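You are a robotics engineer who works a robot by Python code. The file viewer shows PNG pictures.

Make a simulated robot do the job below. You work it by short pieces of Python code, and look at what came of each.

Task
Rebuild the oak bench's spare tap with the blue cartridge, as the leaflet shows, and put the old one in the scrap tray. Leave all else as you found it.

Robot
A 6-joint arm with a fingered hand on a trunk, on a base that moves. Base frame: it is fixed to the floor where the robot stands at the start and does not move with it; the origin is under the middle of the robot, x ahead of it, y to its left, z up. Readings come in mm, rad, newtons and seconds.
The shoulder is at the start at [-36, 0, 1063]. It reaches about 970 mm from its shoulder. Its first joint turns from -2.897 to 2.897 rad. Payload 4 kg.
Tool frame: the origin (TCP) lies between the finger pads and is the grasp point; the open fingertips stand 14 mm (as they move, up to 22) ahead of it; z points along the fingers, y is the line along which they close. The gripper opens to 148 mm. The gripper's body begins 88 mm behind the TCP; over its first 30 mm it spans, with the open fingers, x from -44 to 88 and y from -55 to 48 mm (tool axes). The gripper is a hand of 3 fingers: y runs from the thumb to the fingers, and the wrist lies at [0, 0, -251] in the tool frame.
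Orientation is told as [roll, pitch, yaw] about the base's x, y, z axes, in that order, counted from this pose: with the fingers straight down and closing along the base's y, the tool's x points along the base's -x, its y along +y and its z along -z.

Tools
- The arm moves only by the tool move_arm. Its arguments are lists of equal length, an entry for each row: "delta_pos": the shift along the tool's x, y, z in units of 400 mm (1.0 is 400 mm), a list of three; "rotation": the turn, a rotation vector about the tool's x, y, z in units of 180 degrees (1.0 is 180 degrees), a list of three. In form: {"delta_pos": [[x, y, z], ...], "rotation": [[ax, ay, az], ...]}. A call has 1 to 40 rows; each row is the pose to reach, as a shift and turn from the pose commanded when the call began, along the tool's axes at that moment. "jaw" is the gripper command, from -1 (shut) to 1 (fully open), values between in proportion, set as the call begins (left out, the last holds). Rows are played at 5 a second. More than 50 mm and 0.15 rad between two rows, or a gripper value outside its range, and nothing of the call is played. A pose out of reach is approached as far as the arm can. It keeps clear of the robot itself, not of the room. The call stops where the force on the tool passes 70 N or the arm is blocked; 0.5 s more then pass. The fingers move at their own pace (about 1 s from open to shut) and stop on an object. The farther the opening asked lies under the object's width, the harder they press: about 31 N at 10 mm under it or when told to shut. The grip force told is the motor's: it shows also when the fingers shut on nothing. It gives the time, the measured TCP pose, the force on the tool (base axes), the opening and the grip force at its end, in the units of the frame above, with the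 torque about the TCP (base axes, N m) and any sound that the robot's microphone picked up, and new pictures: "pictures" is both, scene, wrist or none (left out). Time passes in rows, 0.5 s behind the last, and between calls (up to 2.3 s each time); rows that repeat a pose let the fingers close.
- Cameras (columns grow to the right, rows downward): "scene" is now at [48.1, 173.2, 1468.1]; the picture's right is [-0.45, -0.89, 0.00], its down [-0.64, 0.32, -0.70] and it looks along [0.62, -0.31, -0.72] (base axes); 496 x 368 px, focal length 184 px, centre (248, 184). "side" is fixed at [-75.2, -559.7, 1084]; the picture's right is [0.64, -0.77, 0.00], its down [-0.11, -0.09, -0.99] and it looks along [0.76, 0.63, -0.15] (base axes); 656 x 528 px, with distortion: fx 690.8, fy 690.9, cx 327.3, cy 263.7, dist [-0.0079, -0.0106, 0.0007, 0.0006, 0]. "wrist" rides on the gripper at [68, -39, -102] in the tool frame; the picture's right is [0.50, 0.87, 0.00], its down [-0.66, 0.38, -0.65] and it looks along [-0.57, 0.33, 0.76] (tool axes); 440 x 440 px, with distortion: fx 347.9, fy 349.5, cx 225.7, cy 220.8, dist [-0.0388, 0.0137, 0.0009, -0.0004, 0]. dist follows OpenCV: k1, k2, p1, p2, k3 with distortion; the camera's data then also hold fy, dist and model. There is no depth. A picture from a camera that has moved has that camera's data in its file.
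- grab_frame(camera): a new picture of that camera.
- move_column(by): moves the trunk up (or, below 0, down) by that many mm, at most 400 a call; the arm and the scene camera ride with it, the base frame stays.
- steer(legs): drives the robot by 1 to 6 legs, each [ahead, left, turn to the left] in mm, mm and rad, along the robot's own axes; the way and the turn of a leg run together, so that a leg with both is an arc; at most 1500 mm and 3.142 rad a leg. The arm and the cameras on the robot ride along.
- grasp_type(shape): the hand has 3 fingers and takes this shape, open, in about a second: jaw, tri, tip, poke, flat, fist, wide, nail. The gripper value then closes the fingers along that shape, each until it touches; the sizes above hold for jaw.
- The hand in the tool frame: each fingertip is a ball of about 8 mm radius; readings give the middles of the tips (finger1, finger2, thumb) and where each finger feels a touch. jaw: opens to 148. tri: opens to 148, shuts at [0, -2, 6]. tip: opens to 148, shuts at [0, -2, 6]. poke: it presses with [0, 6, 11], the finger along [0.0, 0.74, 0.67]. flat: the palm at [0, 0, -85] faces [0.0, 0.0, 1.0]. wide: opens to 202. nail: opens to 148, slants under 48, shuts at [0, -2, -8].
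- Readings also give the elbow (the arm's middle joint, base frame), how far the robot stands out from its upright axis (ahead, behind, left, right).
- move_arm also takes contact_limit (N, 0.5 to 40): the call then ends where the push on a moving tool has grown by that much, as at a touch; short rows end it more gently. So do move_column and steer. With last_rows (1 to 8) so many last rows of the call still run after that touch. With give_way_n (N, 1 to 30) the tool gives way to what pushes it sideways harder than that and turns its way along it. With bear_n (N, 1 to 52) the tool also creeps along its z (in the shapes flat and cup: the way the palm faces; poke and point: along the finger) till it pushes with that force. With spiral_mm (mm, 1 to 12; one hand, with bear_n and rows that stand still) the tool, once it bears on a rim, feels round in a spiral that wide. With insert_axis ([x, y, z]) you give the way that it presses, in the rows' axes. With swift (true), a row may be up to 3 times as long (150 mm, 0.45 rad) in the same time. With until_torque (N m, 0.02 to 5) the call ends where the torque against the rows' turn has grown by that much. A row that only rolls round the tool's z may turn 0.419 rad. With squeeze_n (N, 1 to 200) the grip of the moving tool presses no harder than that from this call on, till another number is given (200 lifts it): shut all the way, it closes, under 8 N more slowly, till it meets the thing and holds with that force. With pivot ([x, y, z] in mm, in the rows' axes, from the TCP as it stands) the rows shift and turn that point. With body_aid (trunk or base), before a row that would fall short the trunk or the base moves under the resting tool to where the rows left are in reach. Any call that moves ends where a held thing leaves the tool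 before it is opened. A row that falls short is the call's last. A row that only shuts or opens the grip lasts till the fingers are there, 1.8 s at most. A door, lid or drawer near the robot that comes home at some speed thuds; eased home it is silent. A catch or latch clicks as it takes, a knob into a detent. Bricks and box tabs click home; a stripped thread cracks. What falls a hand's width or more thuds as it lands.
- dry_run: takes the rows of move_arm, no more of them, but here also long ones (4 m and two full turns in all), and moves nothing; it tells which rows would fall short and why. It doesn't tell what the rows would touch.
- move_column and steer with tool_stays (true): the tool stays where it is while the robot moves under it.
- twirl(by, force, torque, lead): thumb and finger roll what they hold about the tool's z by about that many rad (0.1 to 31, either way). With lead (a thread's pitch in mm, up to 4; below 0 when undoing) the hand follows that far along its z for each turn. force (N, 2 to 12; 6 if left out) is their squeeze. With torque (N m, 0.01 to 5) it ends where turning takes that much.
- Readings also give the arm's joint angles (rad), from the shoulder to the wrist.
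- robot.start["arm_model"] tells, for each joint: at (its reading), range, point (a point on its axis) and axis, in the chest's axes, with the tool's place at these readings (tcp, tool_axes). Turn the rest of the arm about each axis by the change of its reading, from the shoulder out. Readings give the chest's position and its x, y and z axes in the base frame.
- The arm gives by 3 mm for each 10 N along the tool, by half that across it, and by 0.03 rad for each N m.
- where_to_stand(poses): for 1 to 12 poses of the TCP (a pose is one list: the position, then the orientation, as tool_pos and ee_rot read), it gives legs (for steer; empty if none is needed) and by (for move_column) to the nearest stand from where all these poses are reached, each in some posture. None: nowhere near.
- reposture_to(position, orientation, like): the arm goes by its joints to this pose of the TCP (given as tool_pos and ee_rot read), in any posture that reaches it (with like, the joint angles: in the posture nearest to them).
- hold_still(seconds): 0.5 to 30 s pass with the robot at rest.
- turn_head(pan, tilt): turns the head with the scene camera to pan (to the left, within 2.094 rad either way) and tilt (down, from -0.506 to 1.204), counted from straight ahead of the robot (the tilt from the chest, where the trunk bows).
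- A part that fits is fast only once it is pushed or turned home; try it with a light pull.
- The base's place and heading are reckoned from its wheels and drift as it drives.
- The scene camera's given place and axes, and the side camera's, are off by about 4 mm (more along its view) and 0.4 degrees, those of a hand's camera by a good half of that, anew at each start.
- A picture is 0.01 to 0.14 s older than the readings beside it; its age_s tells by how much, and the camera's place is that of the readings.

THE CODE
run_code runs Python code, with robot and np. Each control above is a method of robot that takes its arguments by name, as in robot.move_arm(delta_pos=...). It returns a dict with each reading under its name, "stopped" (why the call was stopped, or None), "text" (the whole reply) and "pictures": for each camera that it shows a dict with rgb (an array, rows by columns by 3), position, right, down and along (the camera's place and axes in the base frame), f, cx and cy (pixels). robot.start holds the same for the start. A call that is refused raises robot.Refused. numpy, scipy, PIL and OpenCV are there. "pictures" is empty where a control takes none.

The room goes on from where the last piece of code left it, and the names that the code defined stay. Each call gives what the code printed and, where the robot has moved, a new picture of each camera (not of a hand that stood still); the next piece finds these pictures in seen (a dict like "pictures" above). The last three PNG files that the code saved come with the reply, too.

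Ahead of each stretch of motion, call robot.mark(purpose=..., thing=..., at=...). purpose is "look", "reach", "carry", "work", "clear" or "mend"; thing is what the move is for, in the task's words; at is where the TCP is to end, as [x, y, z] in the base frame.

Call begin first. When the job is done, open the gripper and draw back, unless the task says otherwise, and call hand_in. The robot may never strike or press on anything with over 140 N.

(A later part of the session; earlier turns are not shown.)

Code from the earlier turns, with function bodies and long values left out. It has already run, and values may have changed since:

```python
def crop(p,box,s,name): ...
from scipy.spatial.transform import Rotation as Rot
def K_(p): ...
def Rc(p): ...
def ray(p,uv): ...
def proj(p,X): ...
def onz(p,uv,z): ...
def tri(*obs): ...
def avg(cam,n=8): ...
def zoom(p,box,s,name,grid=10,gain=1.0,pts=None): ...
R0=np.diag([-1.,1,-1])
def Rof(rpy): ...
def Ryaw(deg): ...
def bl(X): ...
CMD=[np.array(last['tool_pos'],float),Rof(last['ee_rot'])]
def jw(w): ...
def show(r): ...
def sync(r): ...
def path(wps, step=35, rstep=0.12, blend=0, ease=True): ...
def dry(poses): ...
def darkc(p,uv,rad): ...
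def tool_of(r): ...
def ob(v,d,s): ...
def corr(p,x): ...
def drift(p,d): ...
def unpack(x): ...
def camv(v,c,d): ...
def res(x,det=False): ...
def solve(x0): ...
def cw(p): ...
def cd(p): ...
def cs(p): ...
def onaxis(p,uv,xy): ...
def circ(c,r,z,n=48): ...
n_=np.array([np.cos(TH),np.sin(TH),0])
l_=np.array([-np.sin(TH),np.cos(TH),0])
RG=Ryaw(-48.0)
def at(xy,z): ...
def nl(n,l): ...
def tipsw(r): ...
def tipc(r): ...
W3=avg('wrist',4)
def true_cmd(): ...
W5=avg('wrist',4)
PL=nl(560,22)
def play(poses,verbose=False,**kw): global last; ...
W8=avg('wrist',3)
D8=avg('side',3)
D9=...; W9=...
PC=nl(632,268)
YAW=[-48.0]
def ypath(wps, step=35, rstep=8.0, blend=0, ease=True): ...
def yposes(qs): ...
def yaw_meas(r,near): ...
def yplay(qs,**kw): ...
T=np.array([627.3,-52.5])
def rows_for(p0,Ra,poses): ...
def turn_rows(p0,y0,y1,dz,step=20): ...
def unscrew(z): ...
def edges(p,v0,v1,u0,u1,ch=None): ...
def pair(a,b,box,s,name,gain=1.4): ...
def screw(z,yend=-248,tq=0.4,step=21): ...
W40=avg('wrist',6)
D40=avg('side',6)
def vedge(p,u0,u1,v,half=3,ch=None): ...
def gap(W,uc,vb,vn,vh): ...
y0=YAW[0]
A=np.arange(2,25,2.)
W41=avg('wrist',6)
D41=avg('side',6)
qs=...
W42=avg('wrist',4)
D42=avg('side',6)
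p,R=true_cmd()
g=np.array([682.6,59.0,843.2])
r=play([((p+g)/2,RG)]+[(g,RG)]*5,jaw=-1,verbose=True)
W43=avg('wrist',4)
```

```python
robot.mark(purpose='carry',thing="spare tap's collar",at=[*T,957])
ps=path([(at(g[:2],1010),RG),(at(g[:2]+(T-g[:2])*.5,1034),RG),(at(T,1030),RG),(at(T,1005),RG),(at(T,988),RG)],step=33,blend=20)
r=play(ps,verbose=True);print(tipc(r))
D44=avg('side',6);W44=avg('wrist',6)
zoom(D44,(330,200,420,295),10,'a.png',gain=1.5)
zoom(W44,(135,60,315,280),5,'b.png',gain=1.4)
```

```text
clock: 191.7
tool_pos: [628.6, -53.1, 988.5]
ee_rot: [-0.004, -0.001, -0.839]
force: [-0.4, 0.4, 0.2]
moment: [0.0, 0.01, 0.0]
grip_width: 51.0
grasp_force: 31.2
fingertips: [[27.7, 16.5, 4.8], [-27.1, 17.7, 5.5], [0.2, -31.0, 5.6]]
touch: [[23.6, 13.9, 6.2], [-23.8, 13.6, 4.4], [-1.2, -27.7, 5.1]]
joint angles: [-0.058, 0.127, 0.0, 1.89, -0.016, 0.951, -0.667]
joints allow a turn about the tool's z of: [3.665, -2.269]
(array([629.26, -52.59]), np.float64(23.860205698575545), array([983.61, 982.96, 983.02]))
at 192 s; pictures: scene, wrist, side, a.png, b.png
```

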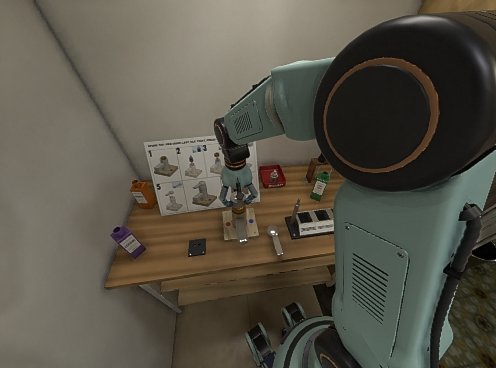

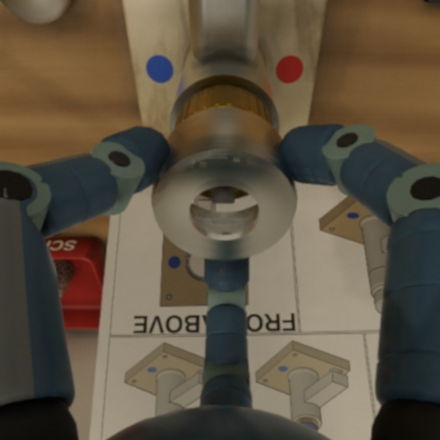

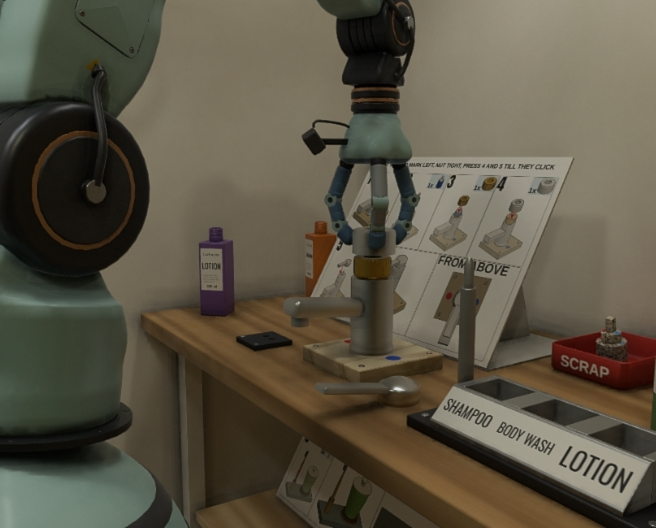

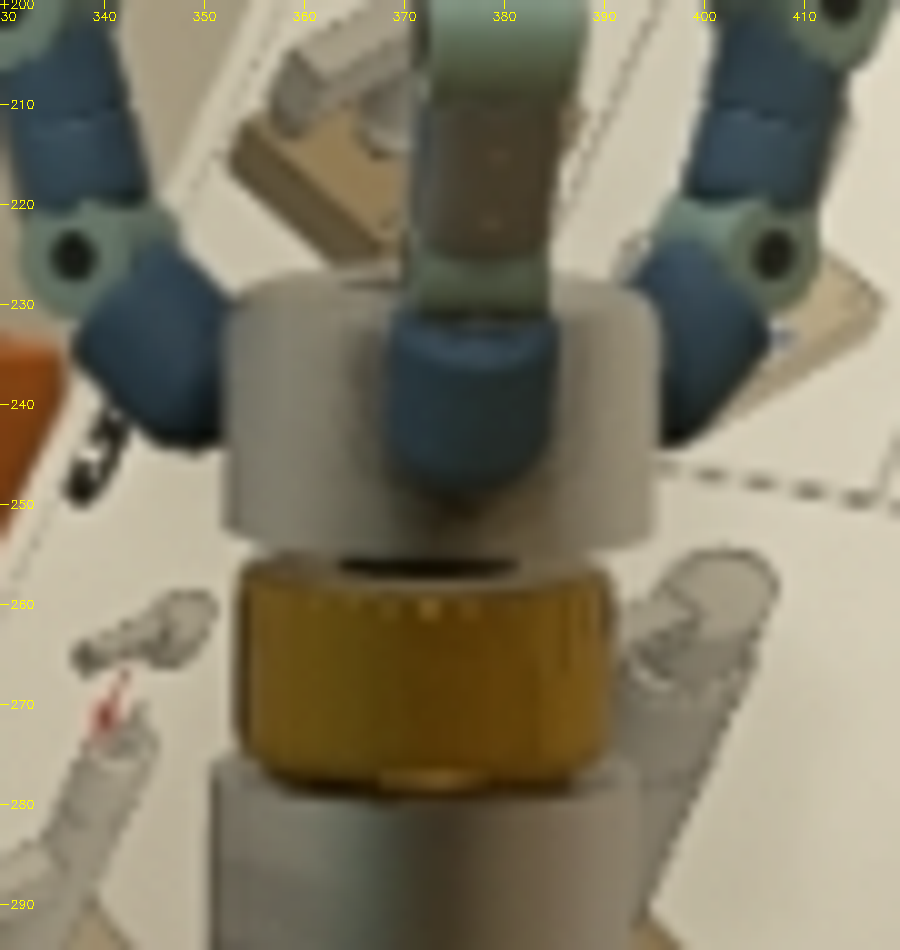

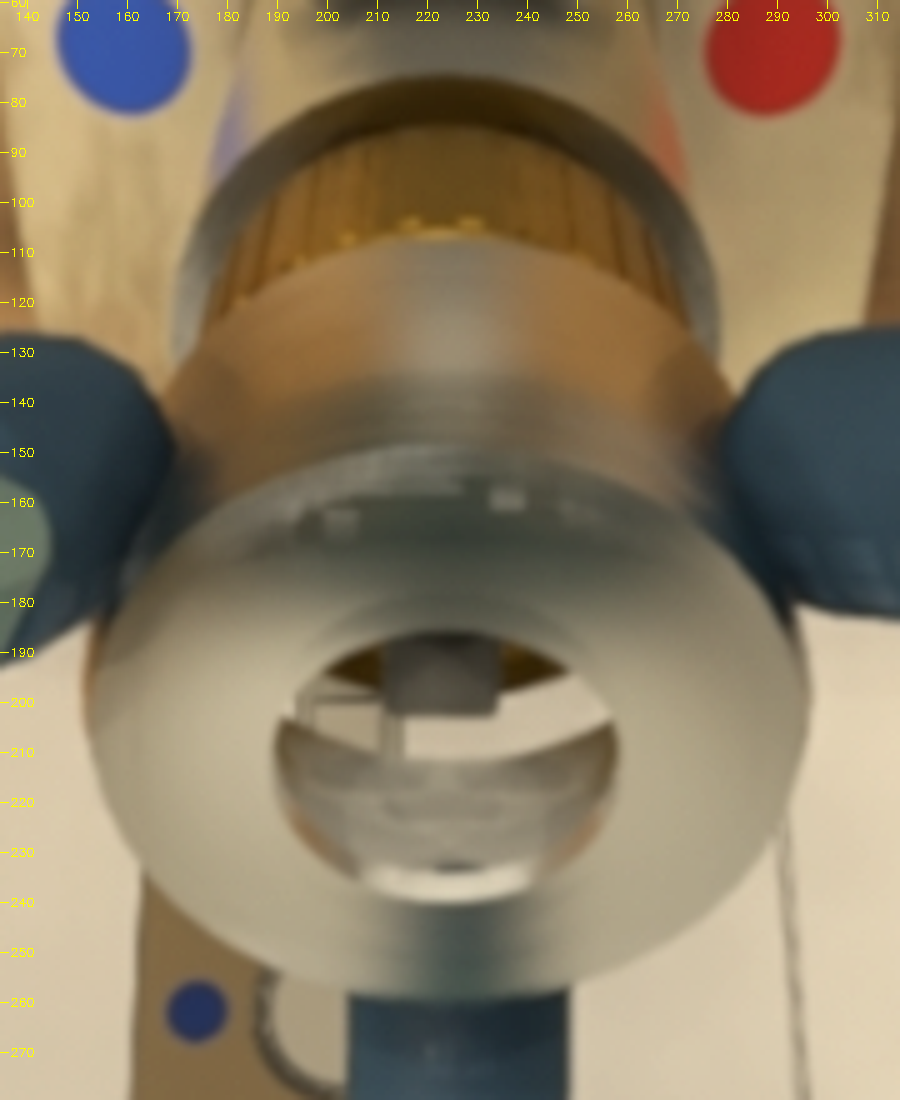

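```python
TC=T-2.2*n_[:2]-0.1*l_[:2]
ps=[(at(TC,z),RG) for z in [987.5,986.5,984,981,978,974,970,966,963,961,959,957,955]]
r=play(ps,contact_limit=6,verbose=True)
D45=avg('side',6);W45=avg('wrist',6)
pair(D8,D45,(335,225,405,295),11,'a.png')
pair(W8,W45,(135,80,315,280),4.2,'b.png')
```

```text
clock: 195.1
tool_pos: [625.5, -50.5, 957.4]
ee_rot: [-0.004, -0.003, -0.839]
force: [0.6, 0.3, 0.9]
moment: [-0.08, -0.02, 0.0]
grip_width: 50.6
grasp_force: 30.5
fingertips: [[26.3, 16.4, 4.5], [-28.7, 15.8, 4.8], [0.2, -31.0, 5.6]]
touch: [[22.0, 12.6, 4.9], [-23.8, 12.9, 5.3], [-0.2, -27.3, 4.2]]
joint angles: [-0.061, 0.162, 0.0, 1.937, -0.021, 0.867, -0.66]
joints allow a turn about the tool's z of: [3.665, -2.269]
heard: snap
stopped in row 13: the force on the tool changed by as much as was asked; the commanded pose now lies on the row's line, as far along as the tool got
at 195 s; pictures: scene, wrist, side, a.png, b.png
```

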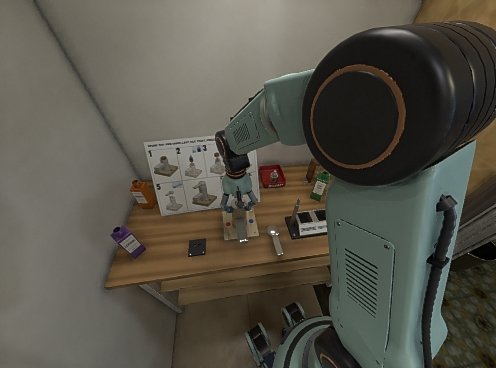

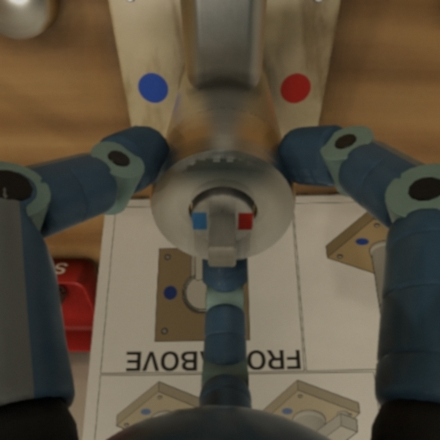

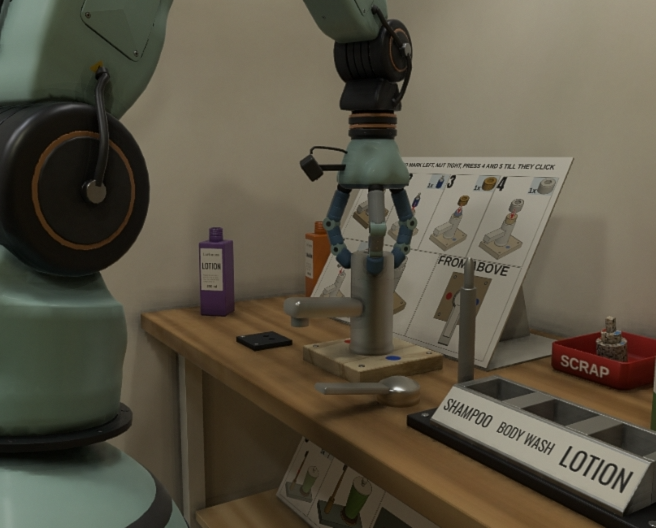

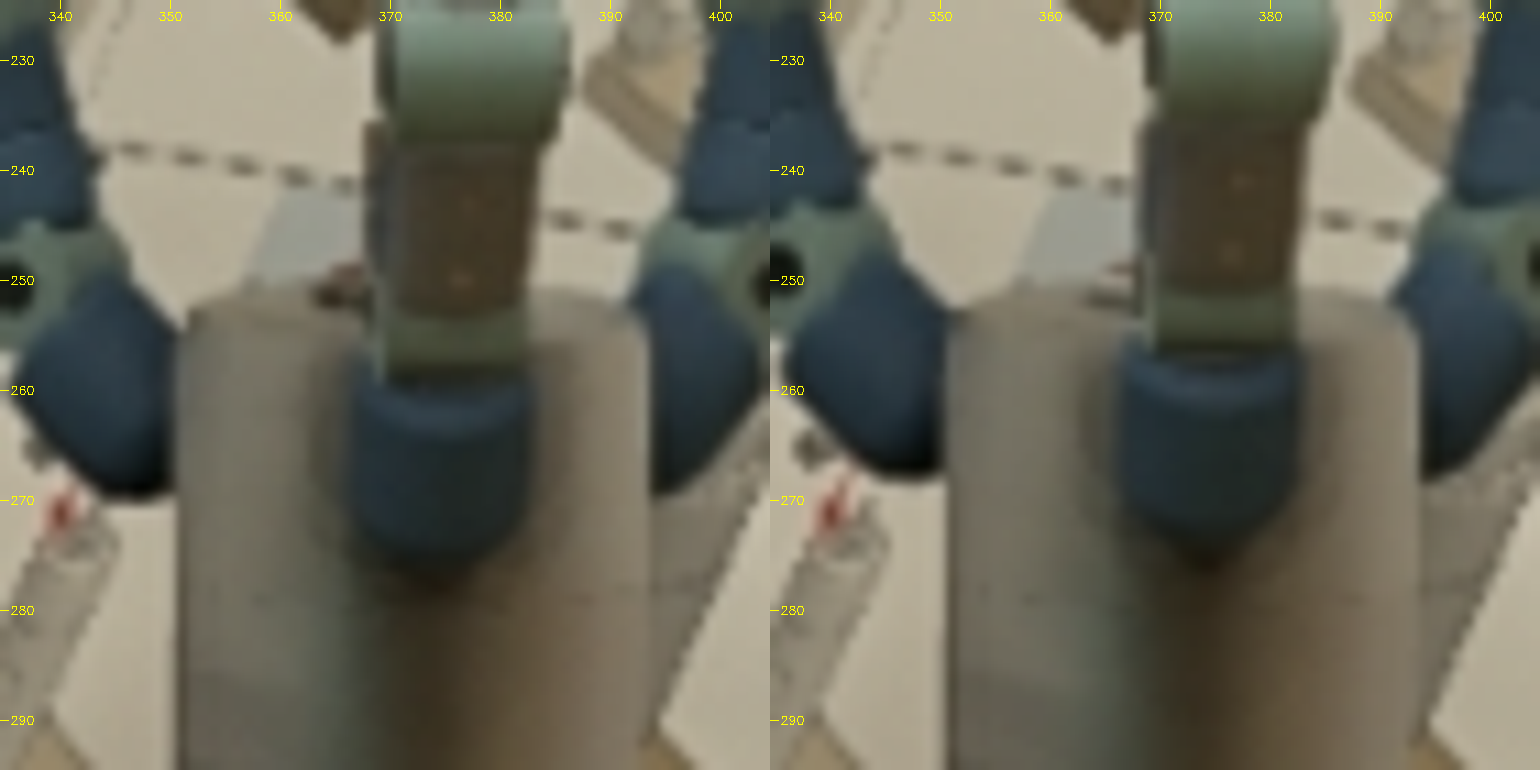

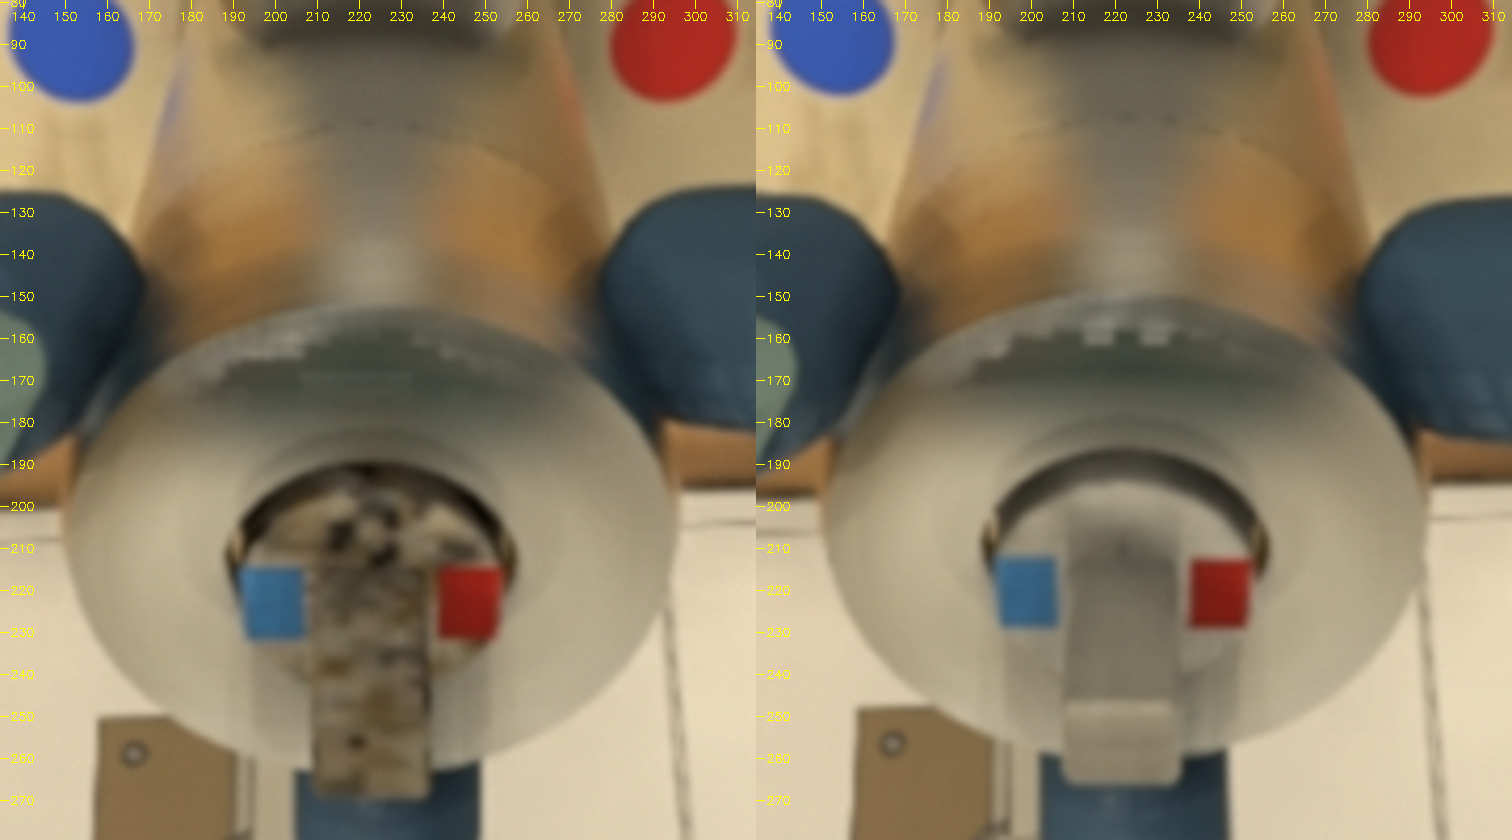

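```python
p,R=true_cmd();print(p,CMD[0]);CMD[0][2]=p[2]
robot.mark(purpose='work',thing="spare tap's collar",at=list(CMD[0]))
g=CMD[0].copy()
r=play([(g+[0,0,d],RG) for d in np.arange(.6,4.9,.6)],contact_limit=3,verbose=True)
D46=avg('side',4);W46=avg('wrist',4)
pair(D45,D46,(335,225,405,295),11,'a.png')
```

```text
[625.26 -51.56 958.75] [625.18 -51.92 957.4 ]
clock: 196.7
tool_pos: [625.8, -50.5, 957.6]
ee_rot: [-0.005, -0.003, -0.839]
force: [-0.7, 0.1, -0.5]
moment: [-0.05, 0.03, -0.06]
grip_width: 50.6
grasp_force: 31.1
fingertips: [[25.2, 14.8, 4.8], [-27.8, 16.4, 5.1], [-0.8, -32.5, 5.2]]
touch: [[22.2, 13.4, 5.0], [-23.5, 13.1, 4.9], [0.8, -26.6, 5.3]]
joint angles: [-0.061, 0.164, 0.0, 1.936, -0.019, 0.869, -0.658]
joints allow a turn about the tool's z of: [3.665, -2.269]
stopped in row 5: the force on the tool changed by as much as was asked; the commanded pose now lies on the row's line, as far along as the tool got
at 197 s; pictures: scene, wrist, side, a.png
```

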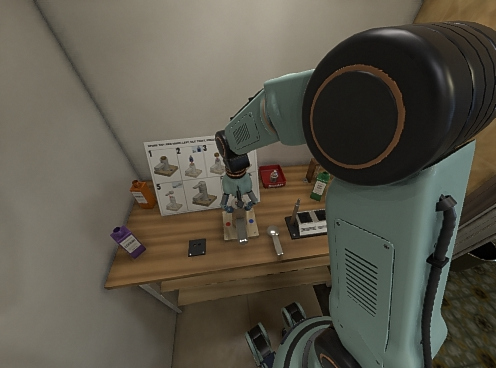

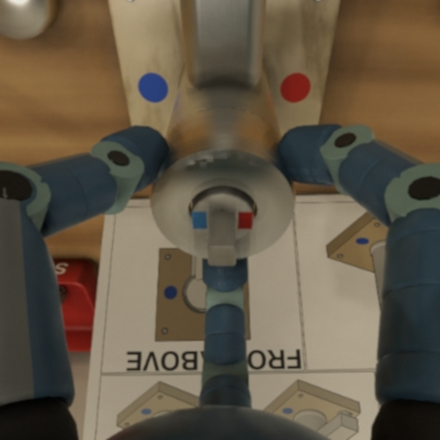

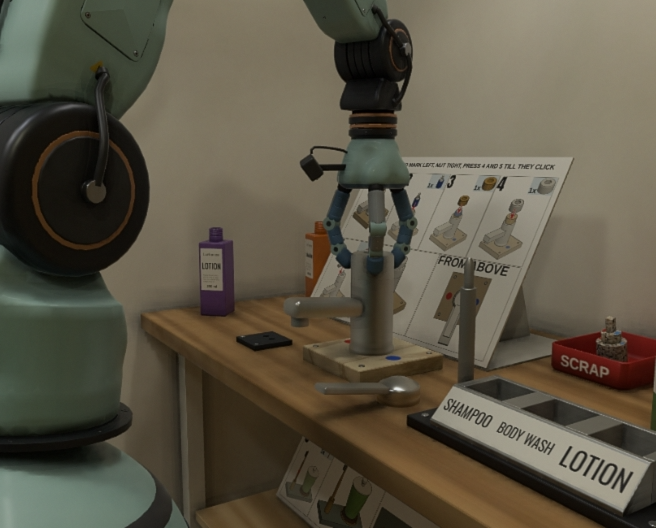

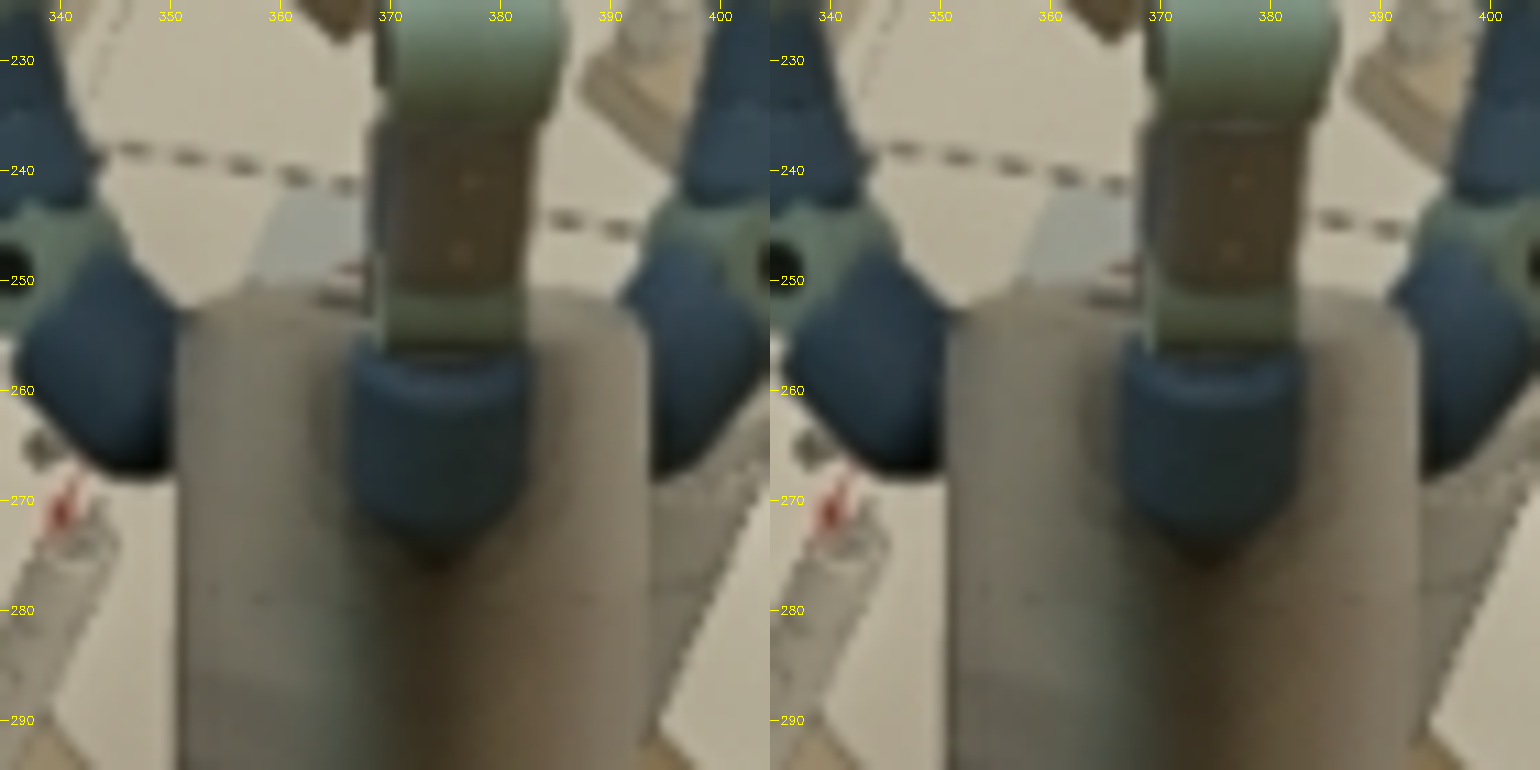

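```python
p,R=true_cmd();print(p,CMD[0]);CMD[0][2]=p[2]
g=CMD[0].copy()
robot.mark(purpose='clear',thing="spare tap's collar",at=list(g))
r=play([(g,RG),(g+[0,0,.4],RG)],jaw=jw(68))
robot.mark(purpose='reach',thing="spare tap's lever",at=[*PL,835])
ps=path([(at(g[:2],1015),RG),(at(T+(PL-T)*.5,1026),RG),(at(PL,1000),RG),(at(PL,837),RG)],step=35,blend=22)
r=play(ps,verbose=True);print(tipc(r))
W47=avg('wrist',4);D47=avg('side',4)
pair(W3,W47,(135,0,315,280),3.6,'a.png')
zoom(D47,(300,310,470,430),7,'b.png',gain=1.5)
```

```text
[624.83 -50.88 959.42] [625.18 -51.92 957.6 ]
stopped: None | t 198.0 pos [623.9, -52.5, 959.6] rot [0.0, -0.001, -0.837] F [-0.4, -0.7, -0.4] M [0.01, 0.01, 0.02] w 68.2 g 0.0
clock: 201.1
tool_pos: [537.0, -151.6, 835.7]
ee_rot: [-0.001, -0.001, -0.836]
force: [-0.5, 0.3, -0.5]
moment: [0.02, 0.03, -0.07]
grip_width: 68.2
grasp_force: 0.0
fingertips: [[37.1, 21.9, 6.2], [-35.5, 21.4, 4.0], [1.0, -43.0, 5.7]]
joint angles: [0.211, 0.262, 0.0, 2.288, 0.08, 0.422, -1.014]
joints allow a turn about the tool's z of: [4.014, -1.92]
(array([ 536.  , -151.23]), np.float64(34.51618411566614), array([829.44, 831.71, 830.04]))
at 201 s; pictures: scene, wrist, side, a.png, b.png
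```

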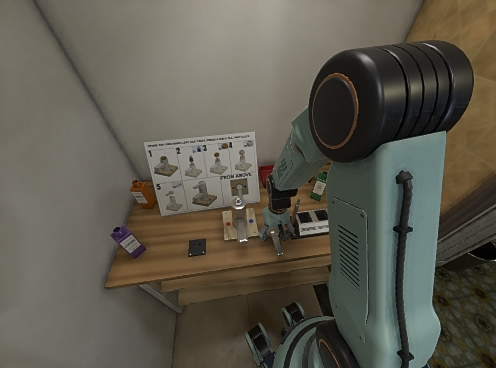

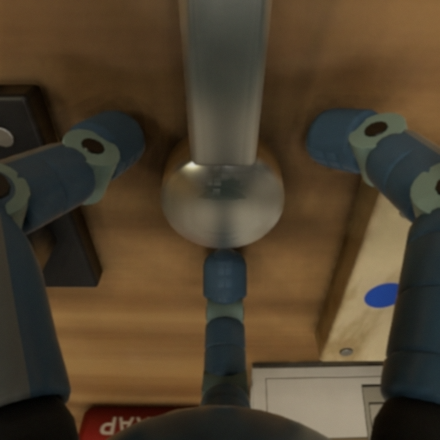

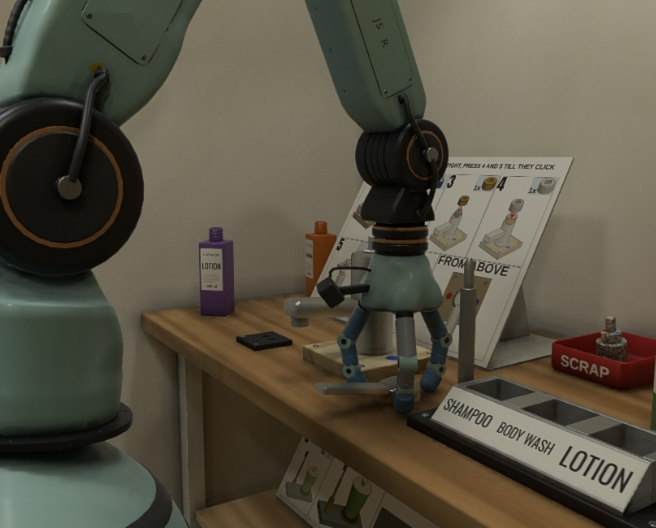

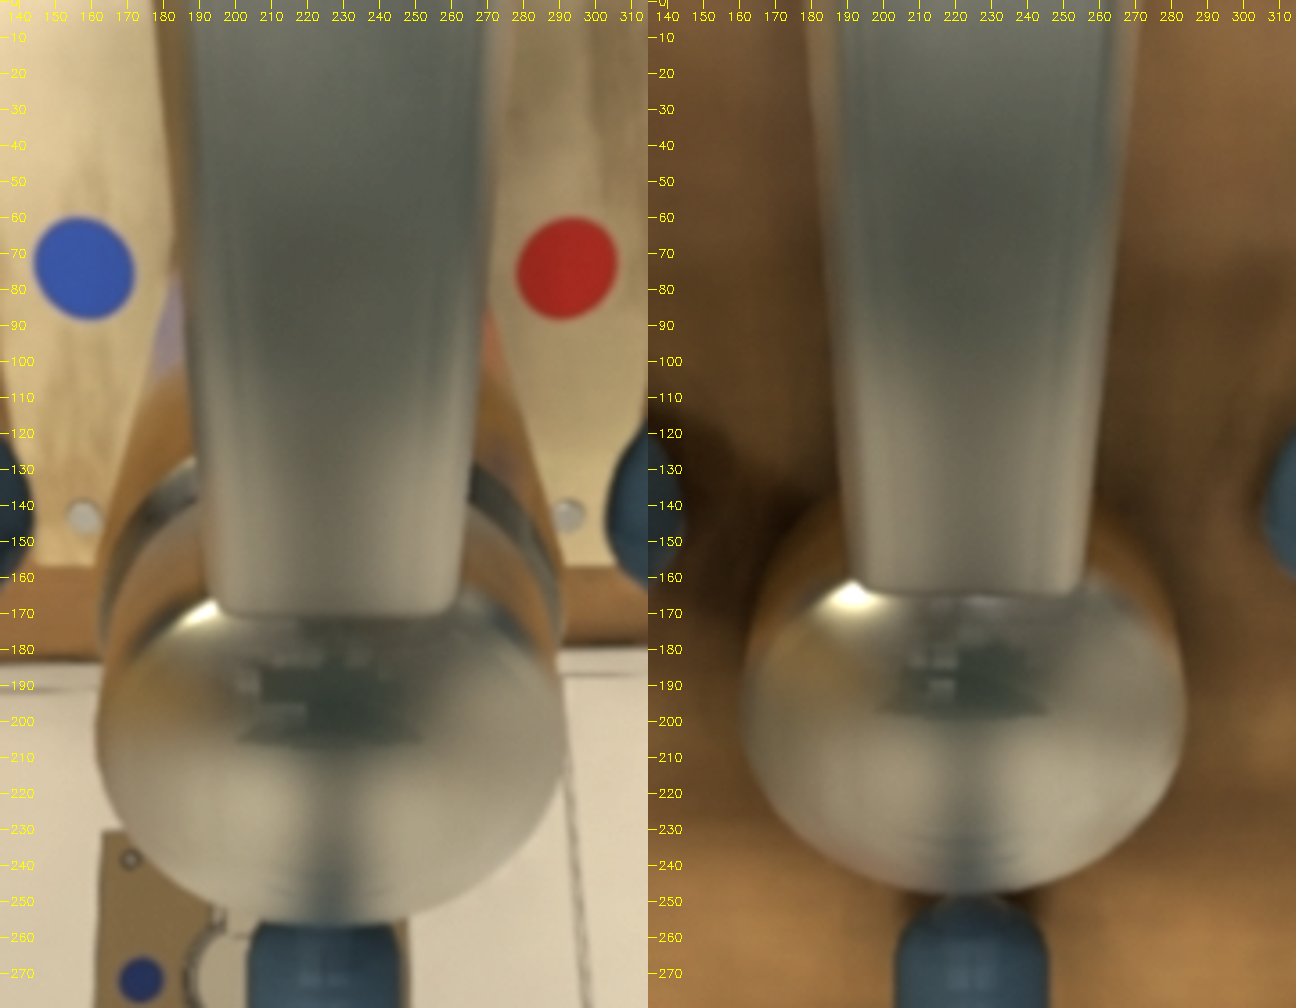

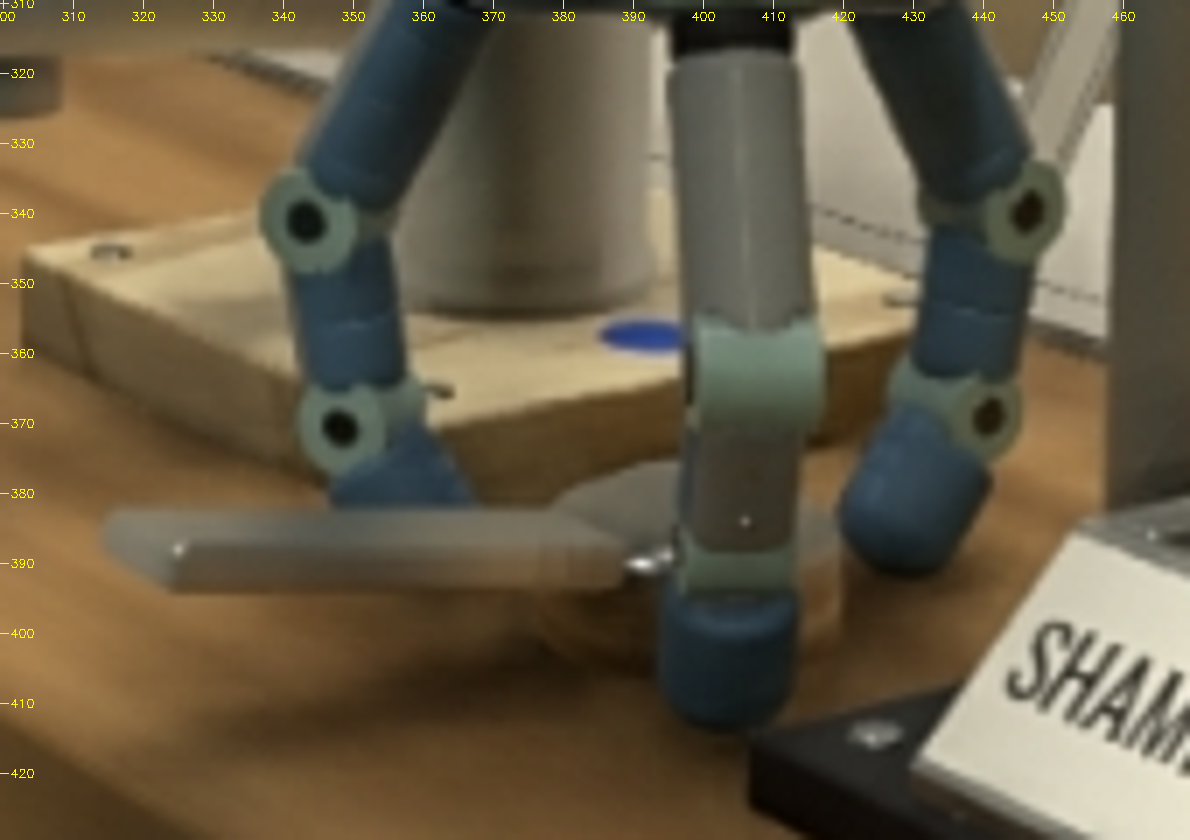

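```python
g=CMD[0]+1.3*n_-0.7*l_+[0,0,-2.2]
r=play([((CMD[0]+g)/2,RG)]+[(g,RG)]*6,jaw=-1,verbose=True);print(tipc(r))
W48=avg('wrist',4)
pair(W5,W48,(135,0,315,280),3.6,'a.png')
```

```text
clock: 202.8
tool_pos: [539.6, -152.1, 834.1]
ee_rot: [-0.002, 0.0, -0.837]
force: [-0.5, 0.2, 2.2]
mean force: [-0.29, 0.57, 2.51]
moment: [0.04, -0.01, 0.0]
grip_width: 40.2
grasp_force: 31.1
fingertips: [[25.7, 15.4, 4.1], [-24.6, 14.1, 5.0], [0.0, -26.1, 4.7]]
touch: [[21.6, 13.3, 6.2], [-18.9, 13.0, 5.4], [0.1, -21.4, 4.5]]
joint angles: [0.213, 0.269, 0.0, 2.283, 0.087, 0.421, -1.021]
joints allow a turn about the tool's z of: [4.014, -1.92]
(array([ 540.54, -150.07]), np.float64(20.17783616775725), array([829.97, 829.07, 829.45]))
at 203 s; pictures: scene, wrist, side, a.png
```

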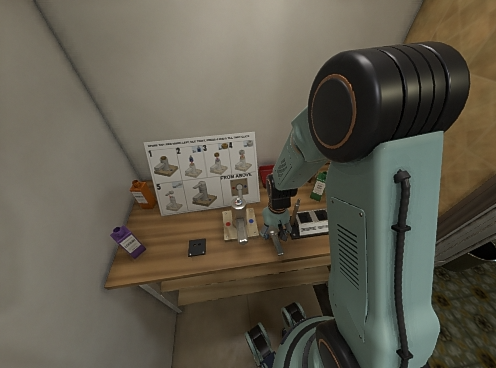

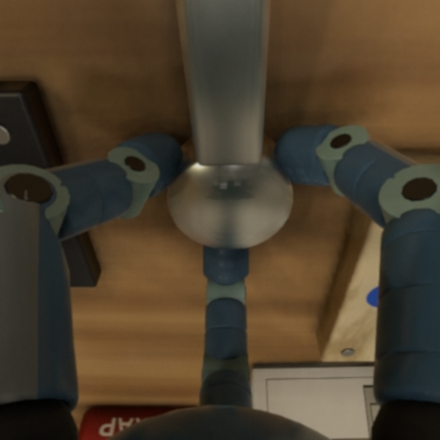

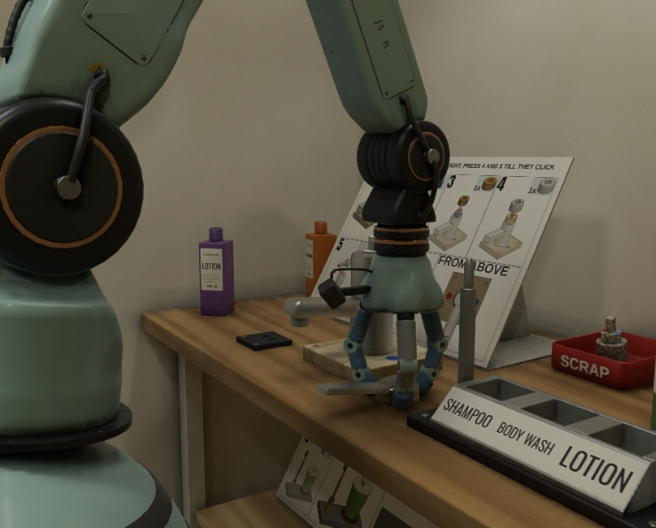

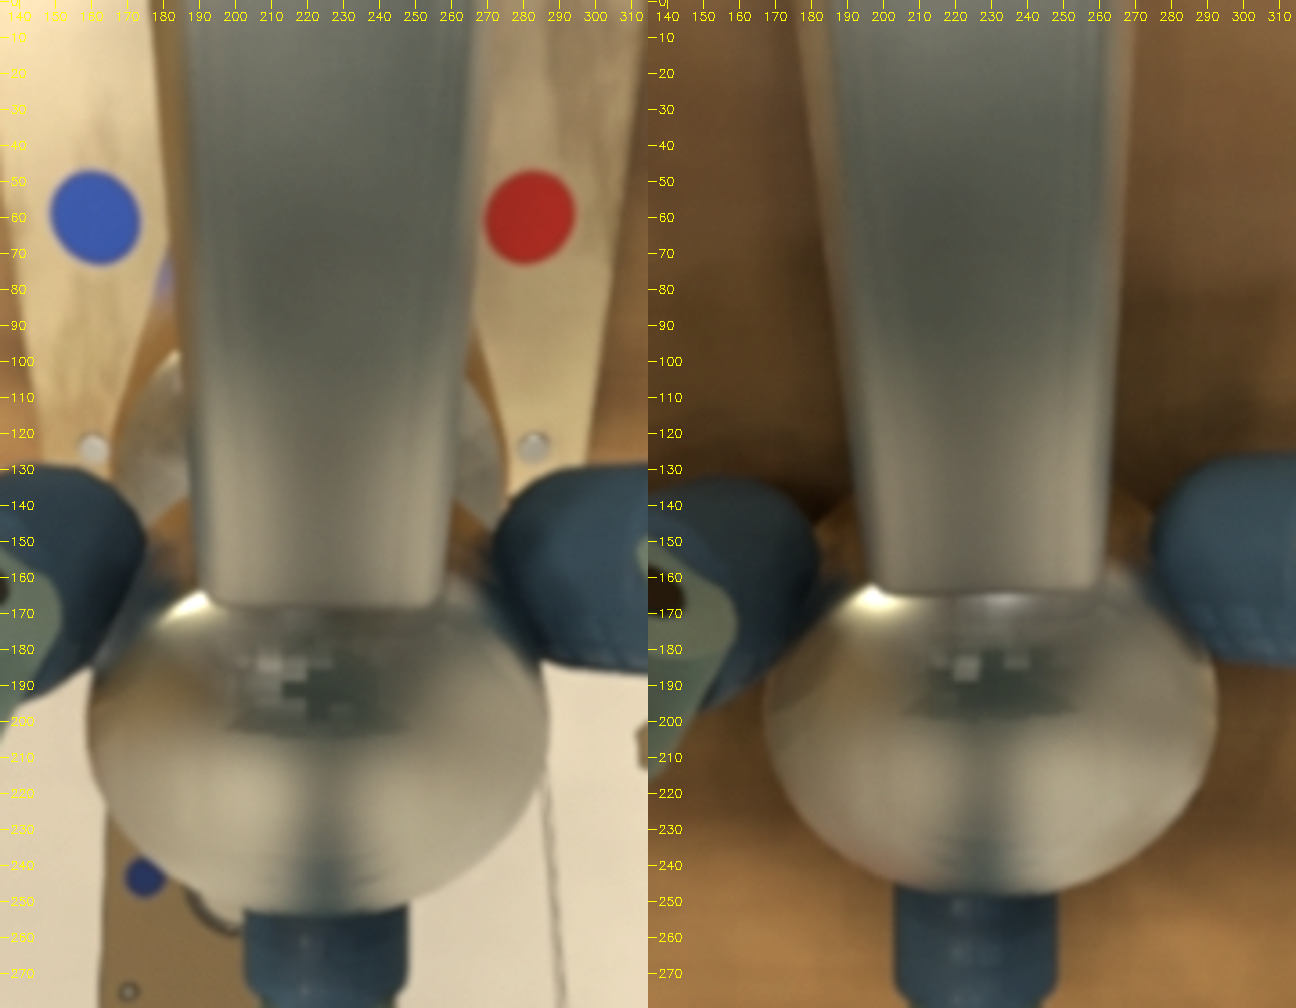

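```python
TL=T-1.6*l_[:2]-0.9*n_[:2]; YL=-50.8
robot.mark(purpose='carry',thing="spare tap's lever",at=[*TL,982])
qs=ypath([(at(g[:2],1000),-49),(at(g[:2]+(TL-g[:2])*.5,1026),-50),(at(TL,1024),YL),(at(TL,1005),YL)],step=32,blend=20)
r=yplay(qs,verbose=True);print(tipc(r))
D49=avg('side',6);W49=avg('wrist',6)
zoom(D49,(290,185,420,275),10,'a.png',gain=1.5)
pair(W5,W49,(135,0,315,280),3.6,'b.png')
```

```text
clock: 205.9
tool_pos: [625.8, -53.0, 1005.4]
ee_rot: [-0.001, -0.006, -0.88]
force: [-0.4, 0.2, -1.3]
moment: [0.0, 0.04, 0.0]
grip_width: 40.5
grasp_force: 30.9
fingertips: [[25.7, 15.4, 4.1], [-22.9, 14.1, 5.4], [0.0, -26.1, 4.7]]
touch: [[21.1, 12.9, 4.8], [-18.9, 12.6, 5.1], [-0.7, -21.0, 4.5]]
joint angles: [-0.061, 0.098, 0.0, 1.878, -0.017, 0.991, -0.621]
joints allow a turn about the tool's z of: [3.491, -2.269]
(array([625.87, -50.7 ]), np.float64(19.67925513389313), array([1001.13, 1000.12, 1000.73]))
at 206 s; pictures: scene, wrist, side, a.png, b.png
```

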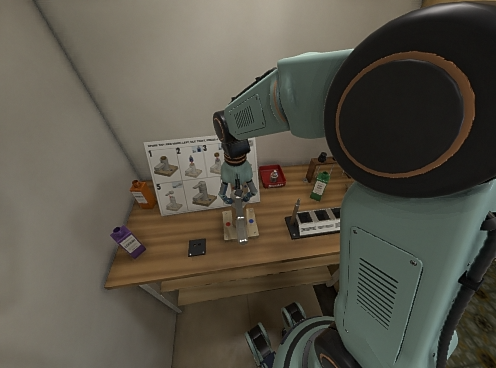

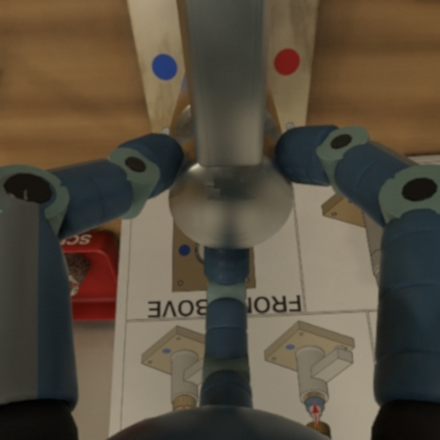

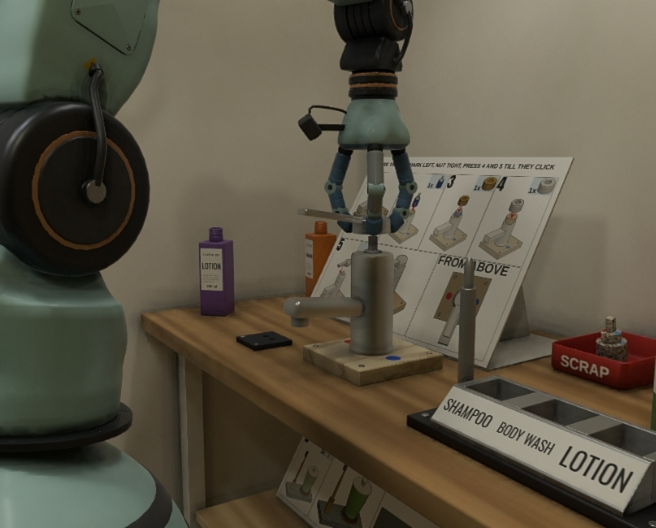

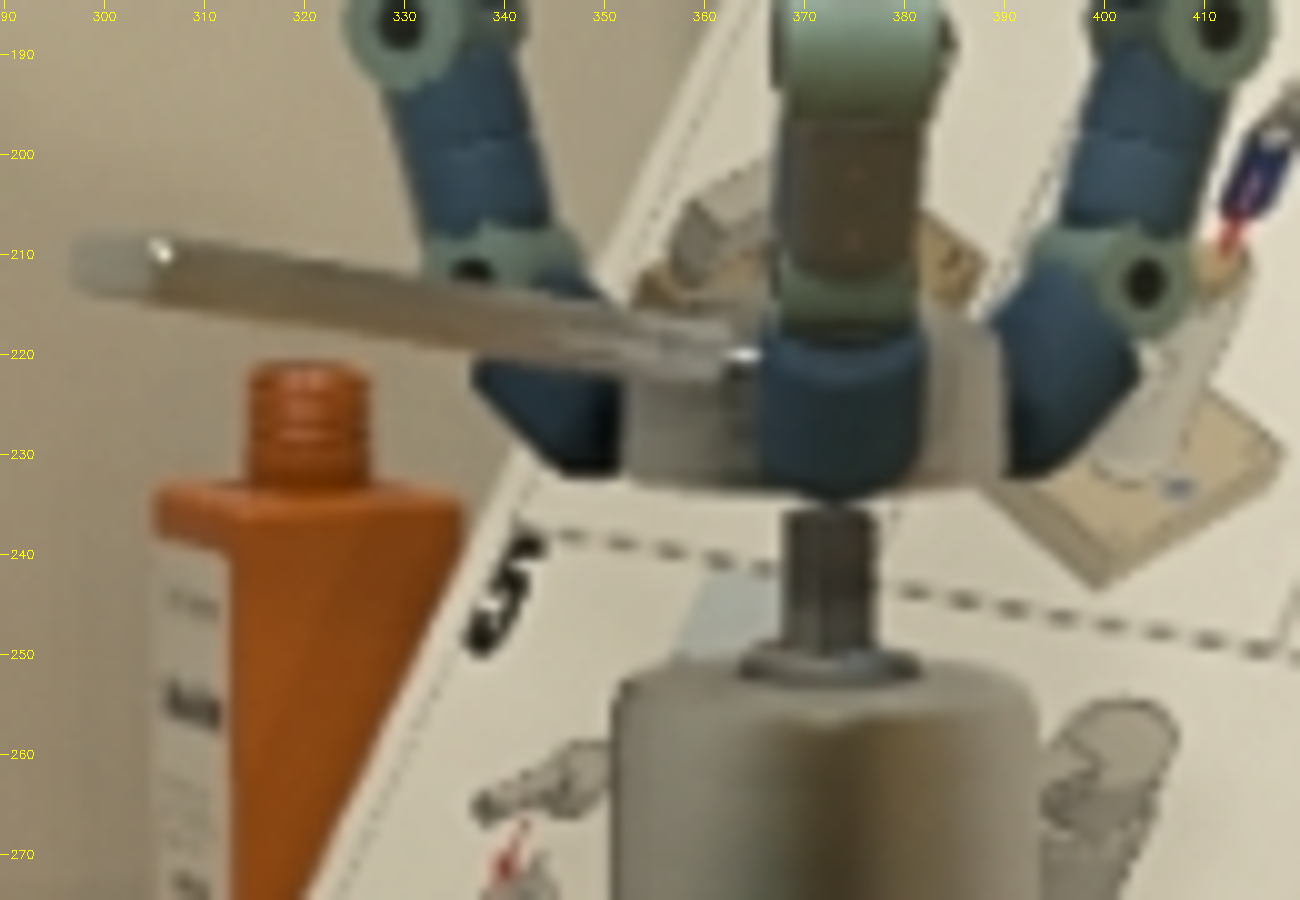

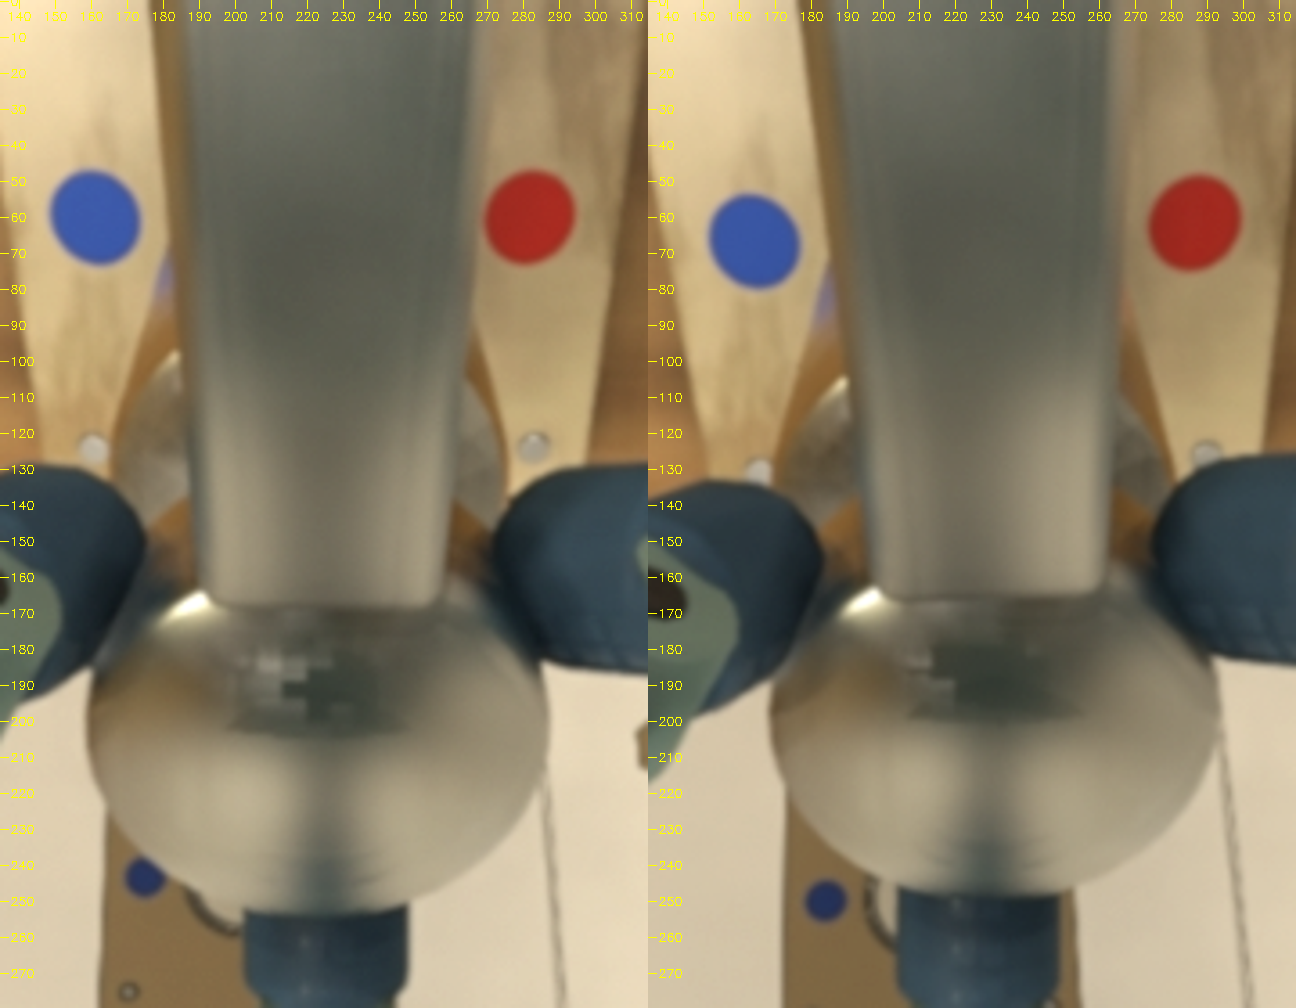

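```python
TL2=TL-2.2*l_[:2]+0.7*n_[:2]
r=yplay([np.r_[at((TL+TL2)/2,1004.3),YL],np.r_[at(TL2,1003.5),YL],np.r_[at(TL2,1003),YL]])
D50=avg('side',6);W50=avg('wrist',6)
zoom(D50,(335,205,410,275),13,'a.png',gain=1.5)
zoom(W50,(150,40,310,260),5,'b.png',gain=1.5)
```

```text
stopped: None | t 206.7 pos [626.2, -55.6, 1003.2] rot [-0.001, -0.006, -0.88] F [0.3, -0.8, -1.1] M [0.01, -0.03, -0.01] w 40.5 g 30.9
at 207 s; pictures: scene, wrist, side, a.png, b.png
```

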